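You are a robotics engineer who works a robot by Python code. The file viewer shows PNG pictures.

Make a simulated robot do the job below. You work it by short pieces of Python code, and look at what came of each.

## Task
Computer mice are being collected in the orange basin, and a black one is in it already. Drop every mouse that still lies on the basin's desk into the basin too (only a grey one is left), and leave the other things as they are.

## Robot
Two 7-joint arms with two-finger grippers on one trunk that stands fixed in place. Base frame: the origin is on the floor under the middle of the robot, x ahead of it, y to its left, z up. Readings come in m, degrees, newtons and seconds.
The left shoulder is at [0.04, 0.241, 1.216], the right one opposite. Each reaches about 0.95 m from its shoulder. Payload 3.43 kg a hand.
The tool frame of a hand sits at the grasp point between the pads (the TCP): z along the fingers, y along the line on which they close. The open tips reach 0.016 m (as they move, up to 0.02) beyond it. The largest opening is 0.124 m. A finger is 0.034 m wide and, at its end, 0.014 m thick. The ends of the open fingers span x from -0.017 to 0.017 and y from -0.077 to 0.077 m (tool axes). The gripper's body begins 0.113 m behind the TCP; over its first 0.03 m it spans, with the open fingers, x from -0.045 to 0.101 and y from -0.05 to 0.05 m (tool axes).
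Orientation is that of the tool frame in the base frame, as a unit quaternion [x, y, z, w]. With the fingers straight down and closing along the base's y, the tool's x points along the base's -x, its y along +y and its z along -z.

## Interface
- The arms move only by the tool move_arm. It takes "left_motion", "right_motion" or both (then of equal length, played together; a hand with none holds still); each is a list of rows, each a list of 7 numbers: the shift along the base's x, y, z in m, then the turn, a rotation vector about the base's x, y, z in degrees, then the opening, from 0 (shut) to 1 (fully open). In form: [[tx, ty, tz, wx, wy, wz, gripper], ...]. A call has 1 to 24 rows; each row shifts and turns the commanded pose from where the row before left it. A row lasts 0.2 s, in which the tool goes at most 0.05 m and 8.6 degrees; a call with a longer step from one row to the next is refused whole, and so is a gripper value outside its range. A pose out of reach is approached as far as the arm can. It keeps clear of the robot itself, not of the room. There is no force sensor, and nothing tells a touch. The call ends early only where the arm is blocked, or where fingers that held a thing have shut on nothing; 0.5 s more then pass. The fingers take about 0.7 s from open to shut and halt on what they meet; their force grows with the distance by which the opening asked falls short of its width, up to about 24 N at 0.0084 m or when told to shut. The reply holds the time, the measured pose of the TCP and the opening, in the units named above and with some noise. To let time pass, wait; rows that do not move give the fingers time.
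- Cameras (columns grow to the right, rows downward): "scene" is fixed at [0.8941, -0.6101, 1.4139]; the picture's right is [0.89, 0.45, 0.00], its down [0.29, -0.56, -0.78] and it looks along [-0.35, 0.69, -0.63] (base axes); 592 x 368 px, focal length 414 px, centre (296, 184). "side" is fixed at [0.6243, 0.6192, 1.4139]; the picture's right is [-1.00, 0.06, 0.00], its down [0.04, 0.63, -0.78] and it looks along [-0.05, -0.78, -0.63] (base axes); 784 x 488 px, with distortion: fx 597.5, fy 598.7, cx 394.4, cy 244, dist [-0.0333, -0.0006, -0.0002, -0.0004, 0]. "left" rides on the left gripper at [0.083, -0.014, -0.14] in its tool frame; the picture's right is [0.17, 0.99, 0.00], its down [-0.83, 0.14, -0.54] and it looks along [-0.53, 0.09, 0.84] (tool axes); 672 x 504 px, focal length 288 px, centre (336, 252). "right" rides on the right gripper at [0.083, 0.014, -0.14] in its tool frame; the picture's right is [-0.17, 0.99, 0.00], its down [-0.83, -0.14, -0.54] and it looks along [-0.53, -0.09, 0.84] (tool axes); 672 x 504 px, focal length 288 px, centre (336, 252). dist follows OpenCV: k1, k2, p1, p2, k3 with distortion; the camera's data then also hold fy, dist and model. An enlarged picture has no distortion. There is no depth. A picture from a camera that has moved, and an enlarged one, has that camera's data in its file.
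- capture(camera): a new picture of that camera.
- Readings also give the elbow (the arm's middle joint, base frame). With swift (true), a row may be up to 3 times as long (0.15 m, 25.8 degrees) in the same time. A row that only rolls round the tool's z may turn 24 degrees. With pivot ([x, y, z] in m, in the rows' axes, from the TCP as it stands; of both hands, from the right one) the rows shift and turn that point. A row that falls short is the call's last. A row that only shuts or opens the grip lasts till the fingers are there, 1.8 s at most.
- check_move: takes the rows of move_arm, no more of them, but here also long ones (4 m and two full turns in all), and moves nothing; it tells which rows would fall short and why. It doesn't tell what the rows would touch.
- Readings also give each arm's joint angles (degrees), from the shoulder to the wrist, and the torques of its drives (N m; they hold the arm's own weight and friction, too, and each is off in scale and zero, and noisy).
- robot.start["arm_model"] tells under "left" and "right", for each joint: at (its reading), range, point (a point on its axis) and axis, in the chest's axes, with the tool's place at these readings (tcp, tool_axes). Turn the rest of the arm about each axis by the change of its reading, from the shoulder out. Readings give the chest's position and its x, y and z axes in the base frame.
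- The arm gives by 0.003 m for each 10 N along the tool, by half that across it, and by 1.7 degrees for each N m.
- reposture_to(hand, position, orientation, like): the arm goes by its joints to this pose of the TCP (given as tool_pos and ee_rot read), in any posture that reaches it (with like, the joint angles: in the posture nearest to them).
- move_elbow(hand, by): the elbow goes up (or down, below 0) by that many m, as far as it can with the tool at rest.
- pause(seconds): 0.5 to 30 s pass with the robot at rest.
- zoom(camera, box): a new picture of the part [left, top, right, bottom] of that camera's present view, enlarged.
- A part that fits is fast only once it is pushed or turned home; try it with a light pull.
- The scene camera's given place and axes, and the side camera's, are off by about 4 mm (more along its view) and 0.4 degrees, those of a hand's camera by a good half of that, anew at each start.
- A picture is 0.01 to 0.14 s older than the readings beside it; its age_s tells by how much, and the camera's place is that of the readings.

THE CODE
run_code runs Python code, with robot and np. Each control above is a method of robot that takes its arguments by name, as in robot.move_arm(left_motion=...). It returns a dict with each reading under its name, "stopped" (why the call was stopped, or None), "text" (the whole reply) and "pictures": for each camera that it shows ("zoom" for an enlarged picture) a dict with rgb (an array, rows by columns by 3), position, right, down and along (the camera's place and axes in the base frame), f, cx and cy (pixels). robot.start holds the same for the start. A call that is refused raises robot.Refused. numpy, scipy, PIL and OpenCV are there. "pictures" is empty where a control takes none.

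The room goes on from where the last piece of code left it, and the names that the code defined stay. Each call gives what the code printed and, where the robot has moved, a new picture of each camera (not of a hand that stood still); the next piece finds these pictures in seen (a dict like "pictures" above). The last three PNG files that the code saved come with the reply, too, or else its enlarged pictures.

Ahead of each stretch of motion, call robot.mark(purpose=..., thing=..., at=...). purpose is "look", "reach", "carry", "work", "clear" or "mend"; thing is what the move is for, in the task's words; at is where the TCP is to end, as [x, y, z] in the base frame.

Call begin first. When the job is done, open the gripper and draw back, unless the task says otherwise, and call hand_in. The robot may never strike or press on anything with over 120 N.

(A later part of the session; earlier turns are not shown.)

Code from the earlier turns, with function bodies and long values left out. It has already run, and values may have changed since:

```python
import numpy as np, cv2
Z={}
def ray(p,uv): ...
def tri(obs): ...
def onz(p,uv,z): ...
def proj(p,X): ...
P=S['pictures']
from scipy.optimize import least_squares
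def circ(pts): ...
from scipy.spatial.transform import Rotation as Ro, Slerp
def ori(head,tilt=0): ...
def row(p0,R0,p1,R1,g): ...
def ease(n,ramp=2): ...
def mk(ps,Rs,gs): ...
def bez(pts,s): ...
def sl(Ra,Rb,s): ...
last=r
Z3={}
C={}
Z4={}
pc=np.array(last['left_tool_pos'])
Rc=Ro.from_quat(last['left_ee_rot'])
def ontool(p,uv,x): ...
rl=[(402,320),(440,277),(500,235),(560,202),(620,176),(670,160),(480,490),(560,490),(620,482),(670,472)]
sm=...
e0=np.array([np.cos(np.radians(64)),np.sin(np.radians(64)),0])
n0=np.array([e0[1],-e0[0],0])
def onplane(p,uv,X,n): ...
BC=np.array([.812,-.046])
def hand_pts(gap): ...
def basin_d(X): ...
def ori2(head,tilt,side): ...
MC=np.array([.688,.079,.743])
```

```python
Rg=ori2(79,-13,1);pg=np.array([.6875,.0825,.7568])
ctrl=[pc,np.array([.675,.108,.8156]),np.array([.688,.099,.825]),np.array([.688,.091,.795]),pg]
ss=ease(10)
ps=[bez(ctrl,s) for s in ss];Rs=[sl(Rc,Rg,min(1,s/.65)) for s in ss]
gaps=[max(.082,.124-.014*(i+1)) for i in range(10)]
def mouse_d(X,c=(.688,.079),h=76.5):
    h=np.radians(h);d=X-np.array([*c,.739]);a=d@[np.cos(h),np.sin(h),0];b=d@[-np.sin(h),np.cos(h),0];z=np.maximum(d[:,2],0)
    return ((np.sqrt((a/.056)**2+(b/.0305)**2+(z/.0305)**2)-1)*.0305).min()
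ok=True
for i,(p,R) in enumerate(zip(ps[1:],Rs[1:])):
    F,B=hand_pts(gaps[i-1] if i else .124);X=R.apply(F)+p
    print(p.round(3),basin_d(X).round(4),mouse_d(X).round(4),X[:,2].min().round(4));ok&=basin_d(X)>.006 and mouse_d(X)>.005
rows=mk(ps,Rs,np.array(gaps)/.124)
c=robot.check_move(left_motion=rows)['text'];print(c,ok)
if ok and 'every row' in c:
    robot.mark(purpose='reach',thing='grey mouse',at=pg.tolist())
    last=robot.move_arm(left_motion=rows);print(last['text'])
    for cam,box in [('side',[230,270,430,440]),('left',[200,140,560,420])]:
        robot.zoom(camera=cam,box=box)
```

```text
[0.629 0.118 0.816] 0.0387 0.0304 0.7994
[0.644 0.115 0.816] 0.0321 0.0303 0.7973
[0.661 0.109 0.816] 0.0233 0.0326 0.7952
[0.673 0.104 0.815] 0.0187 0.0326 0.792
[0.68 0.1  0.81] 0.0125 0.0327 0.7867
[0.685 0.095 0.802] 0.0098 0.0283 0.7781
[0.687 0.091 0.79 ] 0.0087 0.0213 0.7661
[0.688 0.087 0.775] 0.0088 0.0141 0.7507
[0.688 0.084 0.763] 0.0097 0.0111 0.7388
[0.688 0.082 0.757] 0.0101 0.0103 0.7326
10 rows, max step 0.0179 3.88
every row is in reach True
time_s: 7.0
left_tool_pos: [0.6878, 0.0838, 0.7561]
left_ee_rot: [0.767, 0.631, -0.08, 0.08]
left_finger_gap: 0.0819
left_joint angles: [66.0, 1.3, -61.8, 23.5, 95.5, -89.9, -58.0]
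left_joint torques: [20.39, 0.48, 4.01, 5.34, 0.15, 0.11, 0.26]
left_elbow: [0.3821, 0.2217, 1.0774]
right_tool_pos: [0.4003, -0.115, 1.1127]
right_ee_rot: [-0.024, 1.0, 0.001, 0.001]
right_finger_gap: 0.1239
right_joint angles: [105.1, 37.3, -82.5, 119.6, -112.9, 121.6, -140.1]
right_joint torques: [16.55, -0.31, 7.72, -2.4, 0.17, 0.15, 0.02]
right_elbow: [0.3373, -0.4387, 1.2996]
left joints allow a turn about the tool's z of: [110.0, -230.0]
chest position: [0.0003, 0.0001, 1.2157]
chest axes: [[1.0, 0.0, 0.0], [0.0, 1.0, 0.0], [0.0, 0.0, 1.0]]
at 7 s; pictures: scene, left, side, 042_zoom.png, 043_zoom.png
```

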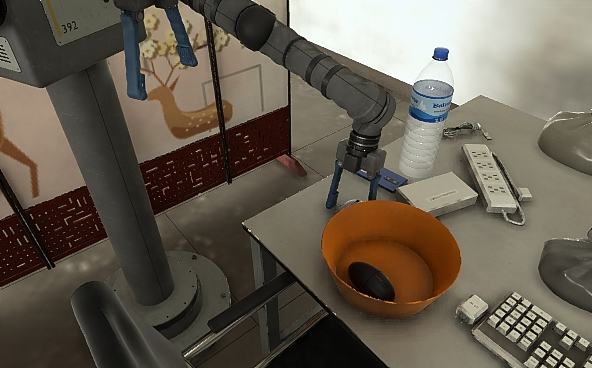

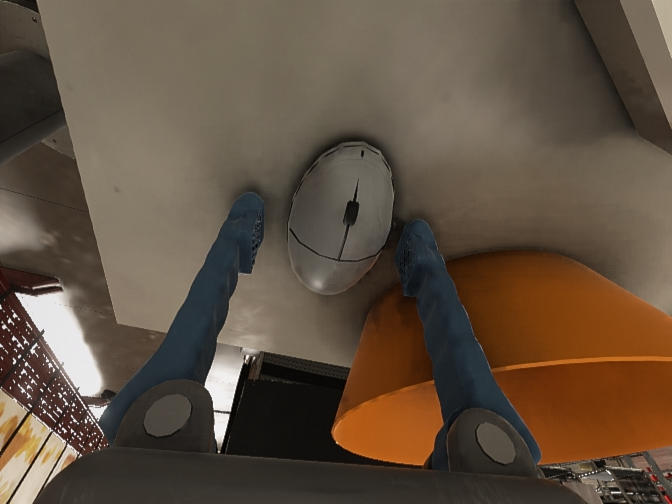

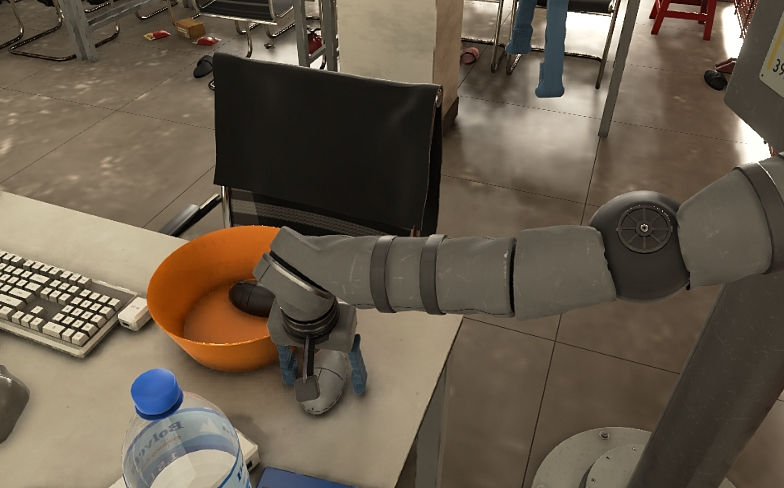

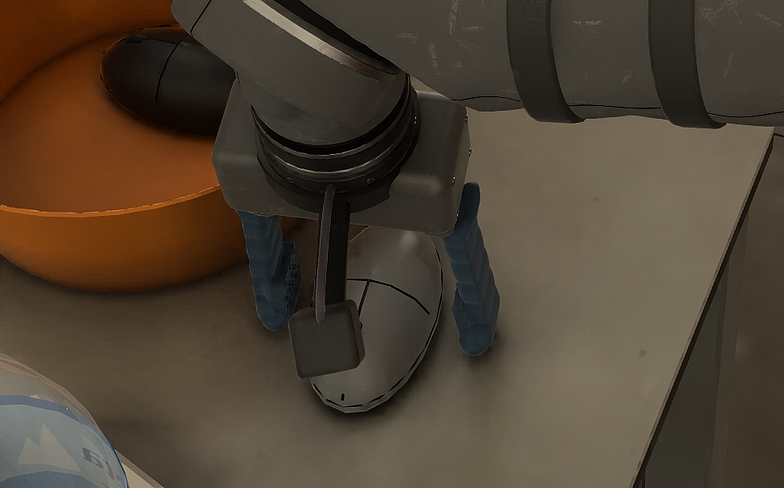

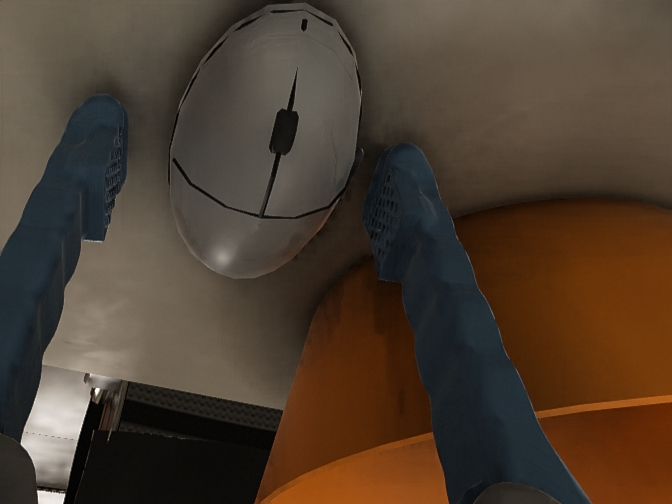

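```python
last=robot.move_arm(left_motion=[[0,0,0,0,0,0,0]]);print(last['text'])
zg=robot.zoom(camera='left',box=[200,120,470,322])['pictures']['zoom']
```

```text
time_s: 8.4
left_tool_pos: [0.6875, 0.0828, 0.7582]
left_ee_rot: [0.767, 0.631, -0.079, 0.082]
left_finger_gap: 0.0563
left_joint angles: [65.6, 2.3, -61.9, 25.7, 95.3, -89.9, -56.9]
left_joint torques: [19.09, 1.05, 3.49, 5.9, 0.11, -0.21, 0.29]
left_elbow: [0.3797, 0.2292, 1.0763]
right_tool_pos: [0.4003, -0.115, 1.1127]
right_ee_rot: [-0.024, 1.0, 0.001, 0.001]
right_finger_gap: 0.1239
right_joint angles: [105.1, 37.4, -82.5, 119.6, -112.9, 121.5, -140.1]
right_joint torques: [16.28, -0.61, 7.71, -2.92, 0.14, 0.32, -0.05]
right_elbow: [0.3373, -0.4387, 1.2996]
left joints allow a turn about the tool's z of: [110.0, -230.0]
chest position: [0.0002, 0.0001, 1.2157]
chest axes: [[1.0, 0.0, 0.0001], [0.0, 1.0, 0.0], [-0.0001, 0.0, 1.0]]
at 8 s; pictures: scene, left, side, 046_zoom.png
```

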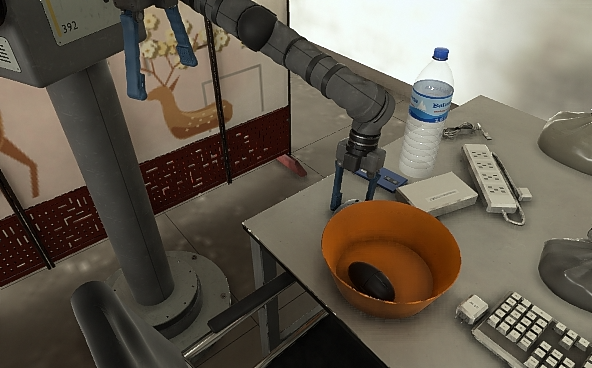

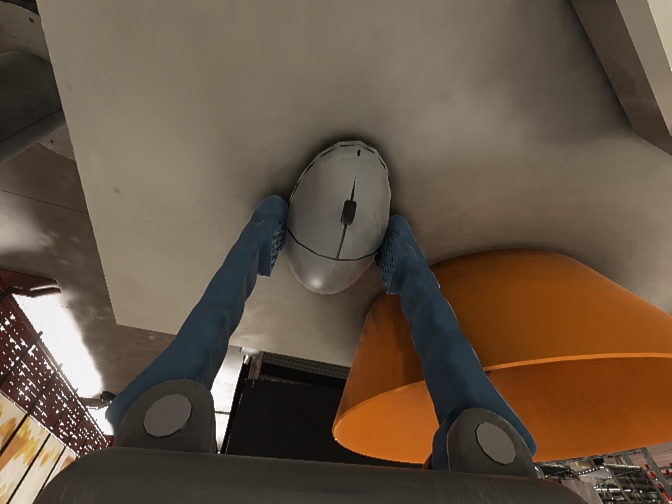

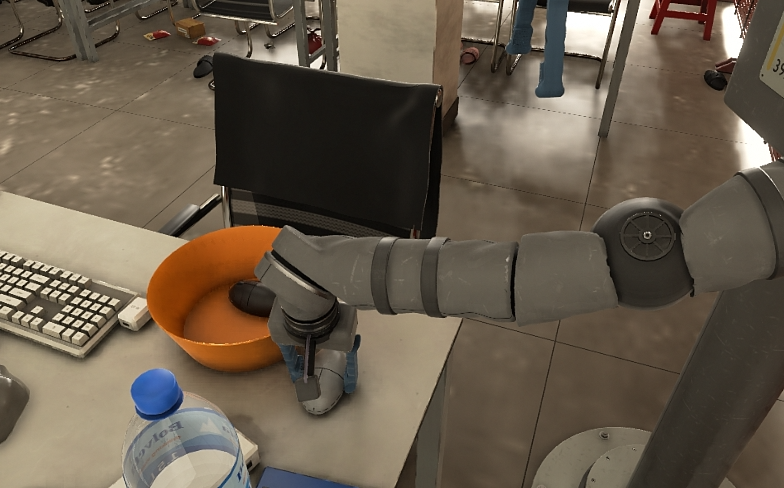

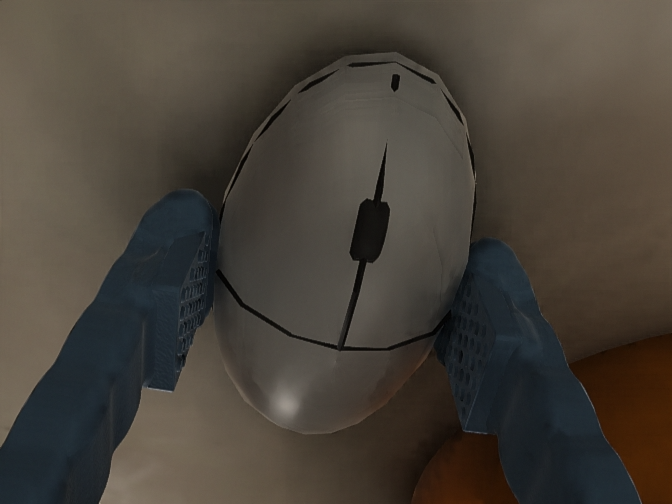

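```python
pm=np.array(last['left_tool_pos']);Rm=Ro.from_quat(last['left_ee_rot'])
h=np.radians(77);e=np.array([np.cos(h),np.sin(h),0]);n=np.array([-e[1],e[0],0])
M=np.array([np.array([.687,.079,z])+k*(.056*np.cos(a)*e+.0305*np.sin(a)*n) for a in np.linspace(0,2*np.pi,32,endpoint=False) for z,k in [(.731,.92),(.738,1),(.75,.92),(.76,.7),(.767,.38)]])
Mt=Rm.inv().apply(M-pm)
Rd=ori(-12,30);pd=np.array([.788,.002,.797]);pa=np.array([.784,.003,.872])
ctrl=[pg,pg+[-.008,.018,.07],np.array([.665,.11,.93]),np.array([.775,.012,.945]),pa]
ss=ease(20,3)
def sm(s,a,b):
    t=np.clip((s-a)/(b-a),0,1);return .5*t+.5*t*t*(3-2*t)
ps=[bez(ctrl,s) for s in ss]
Rs=[]
for s in ss:
    k=sm(s,.1,1);Rs.append(ori2(79+(-12-79)*k,-13+43*k,1-k))
F,B=hand_pts(.058)
for p,R in list(zip(ps,Rs))+[((pa+pd)/2,Rd),(pd,Rd)]:
    w=p-R.apply([0,0,.245]);Bb=R.apply(B)+p
    print(p.round(3),basin_d(R.apply(F)+p).round(3),basin_d(R.apply(Mt)+p).round(3),basin_d(Bb).round(3),'low',(R.apply(Mt)+p)[:,2].min().round(3),'wrist',np.linalg.norm(w-[.04,.241,1.216]).round(3),'bottle',(np.linalg.norm(Bb[:,:2]-[.778,.34],axis=1).min()-.047).round(3))
Fo,_=hand_pts(.078);X=Rd.apply(Fo)+pd;print('open',basin_d(X),mouse_d(X,(.797,-.082),-22),mouse_d(Rd.apply(Mt)+pd,(.797,-.082),-22))
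rows=mk(ps,Rs,0)
print(robot.check_move(left_motion=rows+[row(pa,Rd,pd,Rd,0)])['text'])
```

```text
[0.688 0.082 0.757] 0.014 0.035 0.053 low 0.729 wrist 0.698 bottle 0.068
[0.687 0.084 0.761] 0.014 0.035 0.057 low 0.734 wrist 0.696 bottle 0.067
[0.686 0.086 0.769] 0.015 0.034 0.066 low 0.742 wrist 0.692 bottle 0.066
[0.685 0.088 0.783] 0.015 0.032 0.08 low 0.755 wrist 0.687 bottle 0.063
[0.683 0.091 0.801] 0.014 0.03 0.097 low 0.772 wrist 0.682 bottle 0.068
[0.683 0.092 0.819] 0.012 0.027 0.114 low 0.788 wrist 0.679 bottle 0.077
[0.684 0.092 0.836] 0.012 0.025 0.13 low 0.804 wrist 0.678 bottle 0.086
[0.687 0.09  0.853] 0.019 0.024 0.145 low 0.818 wrist 0.677 bottle 0.096
[0.691 0.087 0.868] 0.03 0.027 0.161 low 0.831 wrist 0.676 bottle 0.104
[0.697 0.082 0.882] 0.041 0.032 0.173 low 0.841 wrist 0.676 bottle 0.112
[0.705 0.075 0.894] 0.051 0.038 0.181 low 0.85 wrist 0.674 bottle 0.123
[0.714 0.067 0.903] 0.06 0.041 0.186 low 0.857 wrist 0.673 bottle 0.137
[0.724 0.057 0.909] 0.068 0.042 0.189 low 0.861 wrist 0.671 bottle 0.154
[0.736 0.047 0.913] 0.072 0.041 0.188 low 0.862 wrist 0.67 bottle 0.173
[0.747 0.037 0.913] 0.067 0.04 0.183 low 0.86 wrist 0.668 bottle 0.191
[0.758 0.027 0.91 ] 0.064 0.039 0.176 low 0.856 wrist 0.668 bottle 0.208
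[0.768 0.017 0.904] 0.06 0.039 0.165 low 0.848 wrist 0.669 bottle 0.22
[0.777 0.01  0.894] 0.055 0.04 0.152 low 0.837 wrist 0.67 bottle 0.226
[0.781 0.006 0.884] 0.051 0.042 0.139 low 0.827 wrist 0.672 bottle 0.227
[0.783 0.004 0.876] 0.048 0.042 0.13 low 0.819 wrist 0.672 bottle 0.227
[0.784 0.003 0.872] 0.045 0.042 0.125 low 0.814 wrist 0.672 bottle 0.226
[0.786 0.002 0.834] 0.03 0.031 0.088 low 0.777 wrist 0.683 bottle 0.226
[0.788 0.002 0.797] 0.019 0.021 0.05 low 0.739 wrist 0.695 bottle 0.227
open 0.010075850698593257 0.01532066782606709 0.026912911690629114
20 rows, max step 0.0183 8.18
every row is in reach
at 8 s; pictures: scene, side
```

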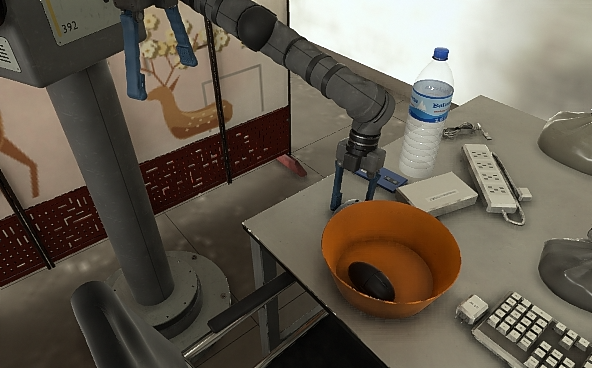

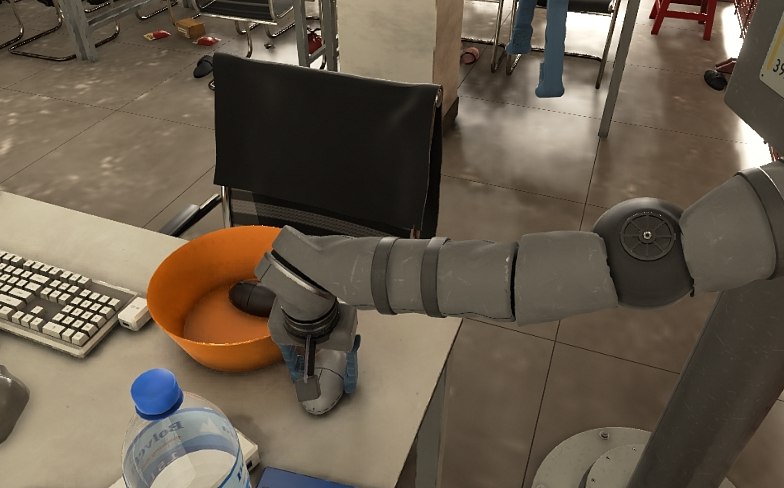

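```python
robot.mark(purpose='carry',thing='grey mouse',at=pd.tolist())
last=robot.move_arm(left_motion=rows);print(last['text'])
zh=robot.zoom(camera='left',box=[200,120,470,322])['pictures']['zoom']
zsd=robot.zoom(camera='side',box=[130,170,400,385])['pictures']['zoom']
```

```text
time_s: 12.9
left_tool_pos: [0.7832, 0.0033, 0.8728]
left_ee_rot: [0.961, -0.103, 0.256, 0.028]
left_finger_gap: 0.0523
left_joint angles: [71.5, 1.5, -72.1, 43.9, 70.0, -73.0, -127.9]
left_joint torques: [20.87, 0.3, 8.83, 4.33, -0.51, 0.32, 0.2]
left_elbow: [0.3893, 0.2194, 1.1103]
right_tool_pos: [0.4004, -0.115, 1.1127]
right_ee_rot: [-0.024, 1.0, 0.001, 0.001]
right_finger_gap: 0.1239
right_joint angles: [105.1, 37.3, -82.5, 119.6, -112.9, 121.5, -140.1]
right_joint torques: [16.85, 0.34, 7.61, -2.61, 0.15, 0.23, 0.05]
right_elbow: [0.3373, -0.4387, 1.2996]
left joints allow a turn about the tool's z of: [40.0, -320.0]
chest position: [0.0004, 0.0, 1.2157]
chest axes: [[1.0, 0.0, -0.0001], [0.0, 1.0, 0.0], [0.0001, 0.0, 1.0]]
at 13 s; pictures: scene, left, side, 051_zoom.png, 052_zoom.png
```

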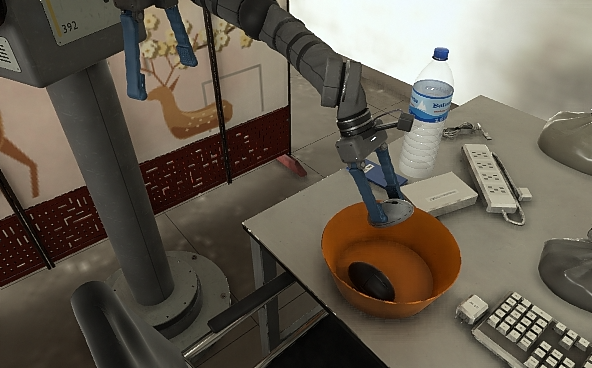

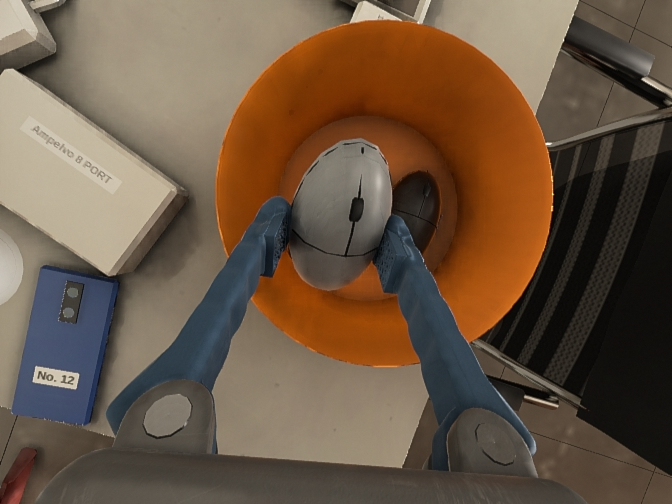

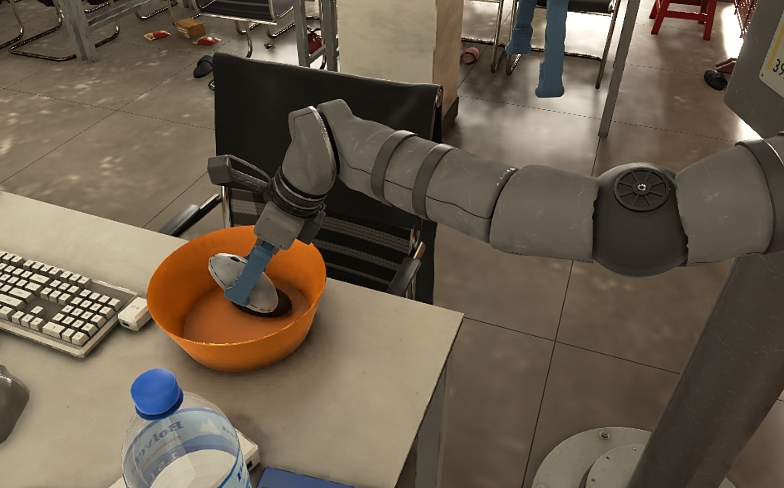

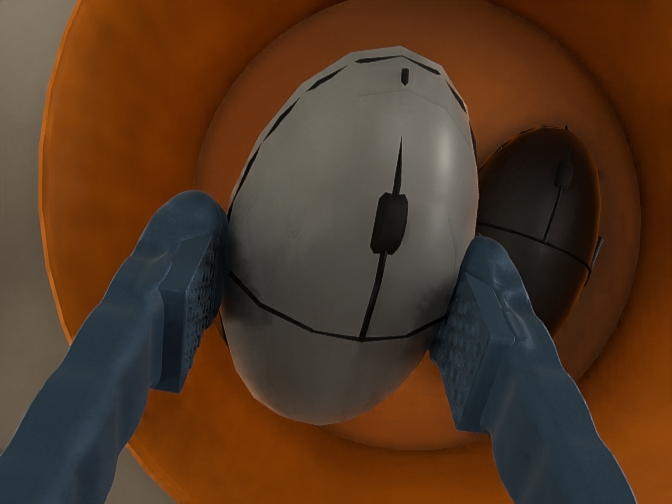

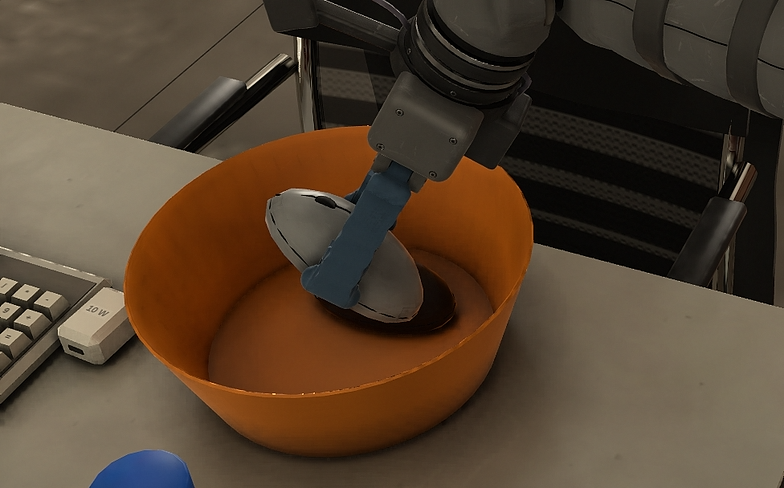

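```python
pd=np.array([.788,.001,.794])
ss=ease(5,1)
rows=mk([pa+(pd-pa)*s for s in ss],[Rd]*6,0)
c=robot.check_move(left_motion=rows)['text'];print(c)
if 'every row' in c:
    robot.mark(purpose='carry',thing='grey mouse',at=pd.tolist())
    last=robot.move_arm(left_motion=rows);print(last['stopped'],last['left_tool_pos'],last['left_finger_gap'])
    if not last['stopped']:
        robot.mark(purpose='clear',thing='grey mouse',at=pd.tolist())
        last=robot.move_arm(left_motion=[[0,0,0,0,0,0,.62]]);print(last['stopped'],last['left_tool_pos'],last['left_finger_gap'])
    robot.zoom(camera='side',box=[130,170,400,385]);robot.zoom(camera='scene',box=[305,170,475,325])
```

```text
5 rows, max step 0.0195 0.0
every row is in reach
None [0.7881, 0.0008, 0.795] 0.0523
None [0.7875, 0.0015, 0.7933] 0.0772
at 15 s; pictures: scene, left, side, 057_zoom.png, 058_zoom.png
```

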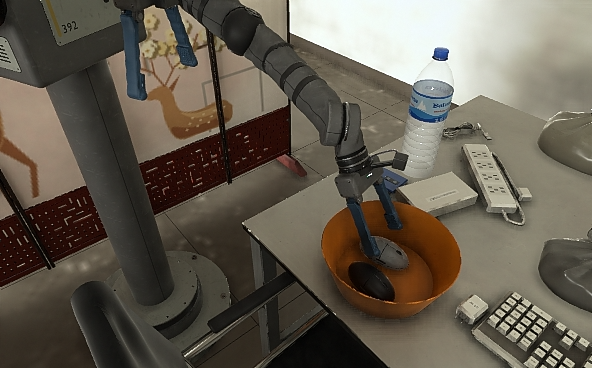

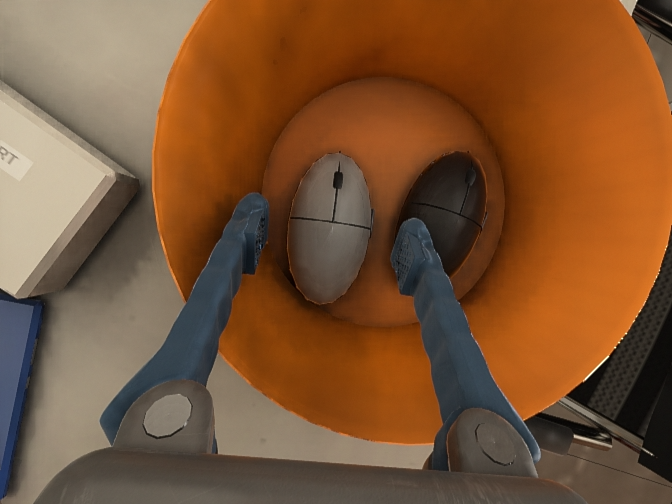

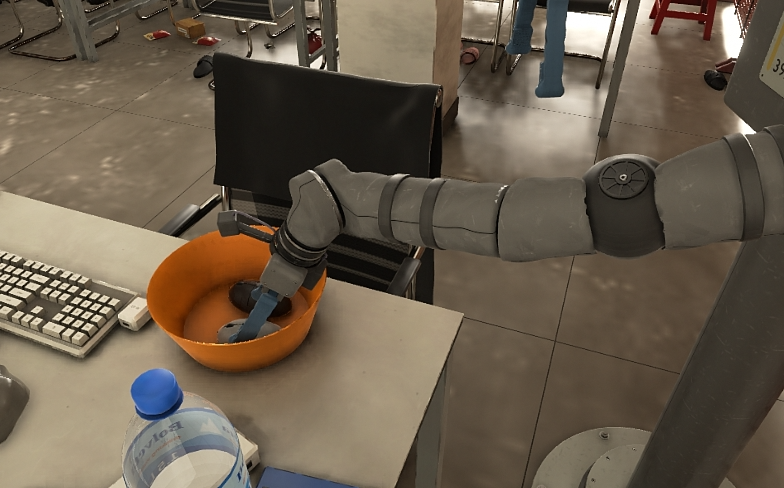

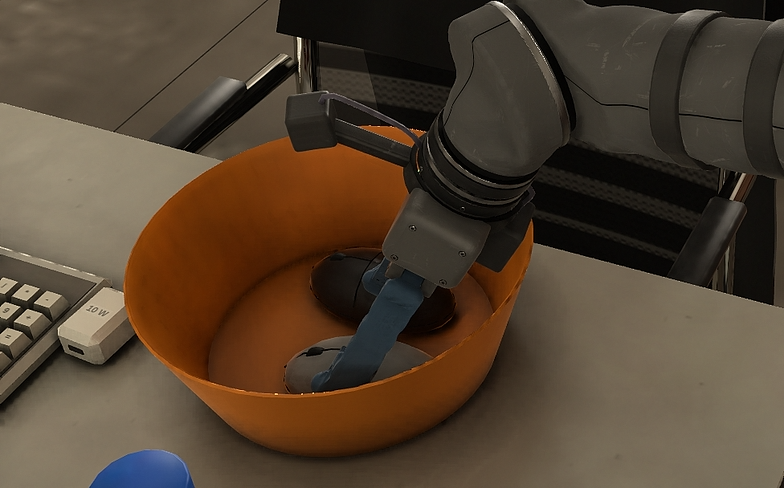

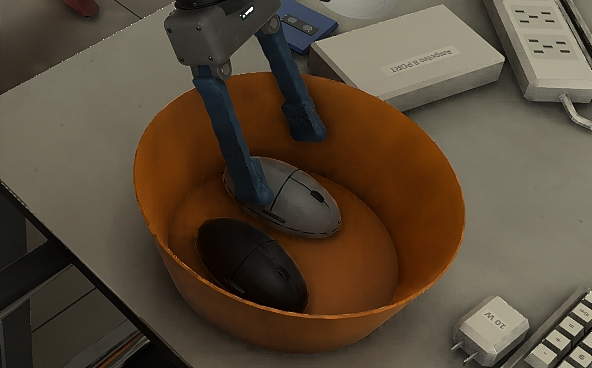

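```python
pe=np.array([.72,.03,.99])
ss=ease(8,1)
ps=[bez([pd,pd+[.004,-.004,.13],pe],s) for s in ss]
gs=[.62,.62,.62,.75,.9,1,1,1]
for p,g in zip(ps[1:],gs): print(p.round(3),basin_d(Rd.apply(hand_pts(g*.124)[0])+p).round(3))
rows=mk(ps,[Rd]*9,gs)
c=robot.check_move(left_motion=rows)['text'];print(c)
if 'every row' in c:
    robot.mark(purpose='clear',thing='grey mouse',at=pe.tolist())
    last=robot.move_arm(left_motion=rows);print(last['stopped'],last['left_tool_pos'],last['left_finger_gap'])
    robot.zoom(camera='scene',box=[305,170,475,325]);robot.zoom(camera='right',box=[260,200,672,504])
```

```text
[0.788 0.001 0.812] 0.017
[0.786 0.001 0.847] 0.027
[0.781 0.003 0.879] 0.043
[0.773 0.006 0.908] 0.065
[0.762 0.011 0.935] 0.09
[0.747 0.018 0.959] 0.116
[0.73  0.025 0.98 ] 0.139
[0.72 0.03 0.99] 0.148
8 rows, max step 0.0346 0.0
every row is in reach
None [0.7197, 0.0299, 0.9901] 0.1237
at 17 s; pictures: scene, left, side, 062_zoom.png, 063_zoom.png
```

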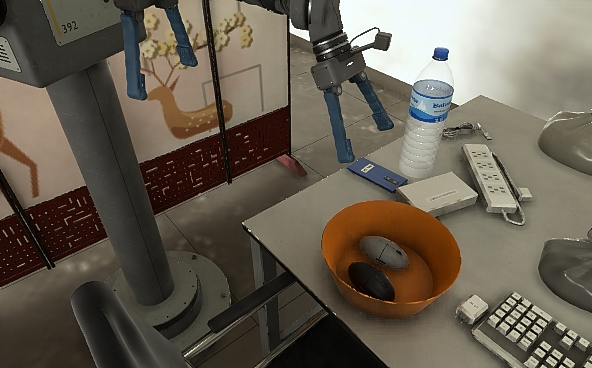

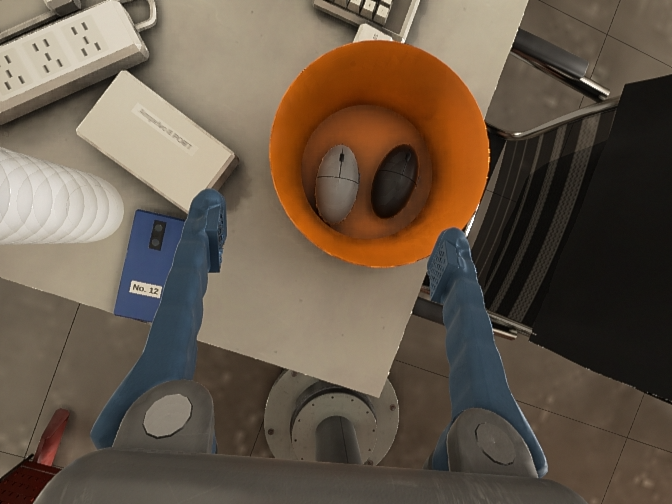

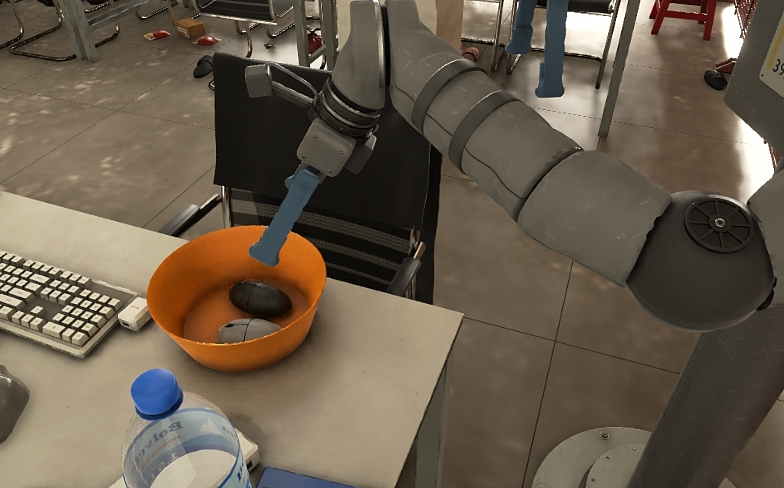

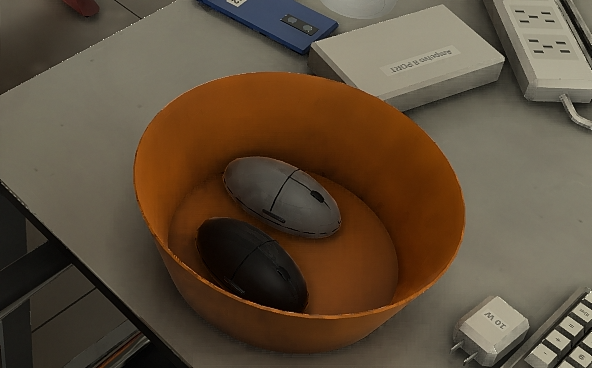

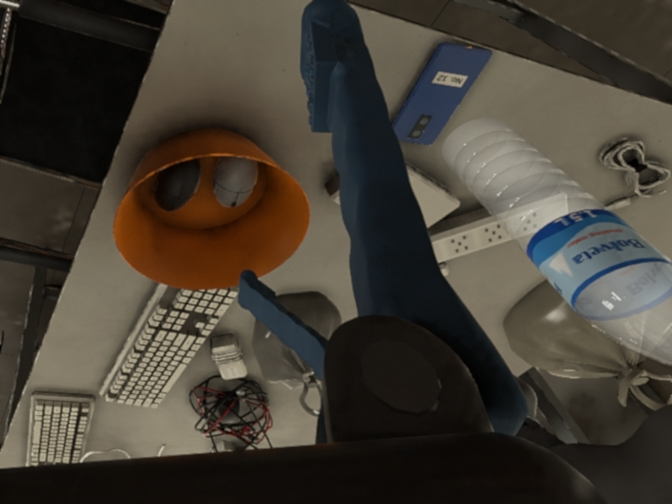

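Request:
hand_in()

```text
Handed in.
```

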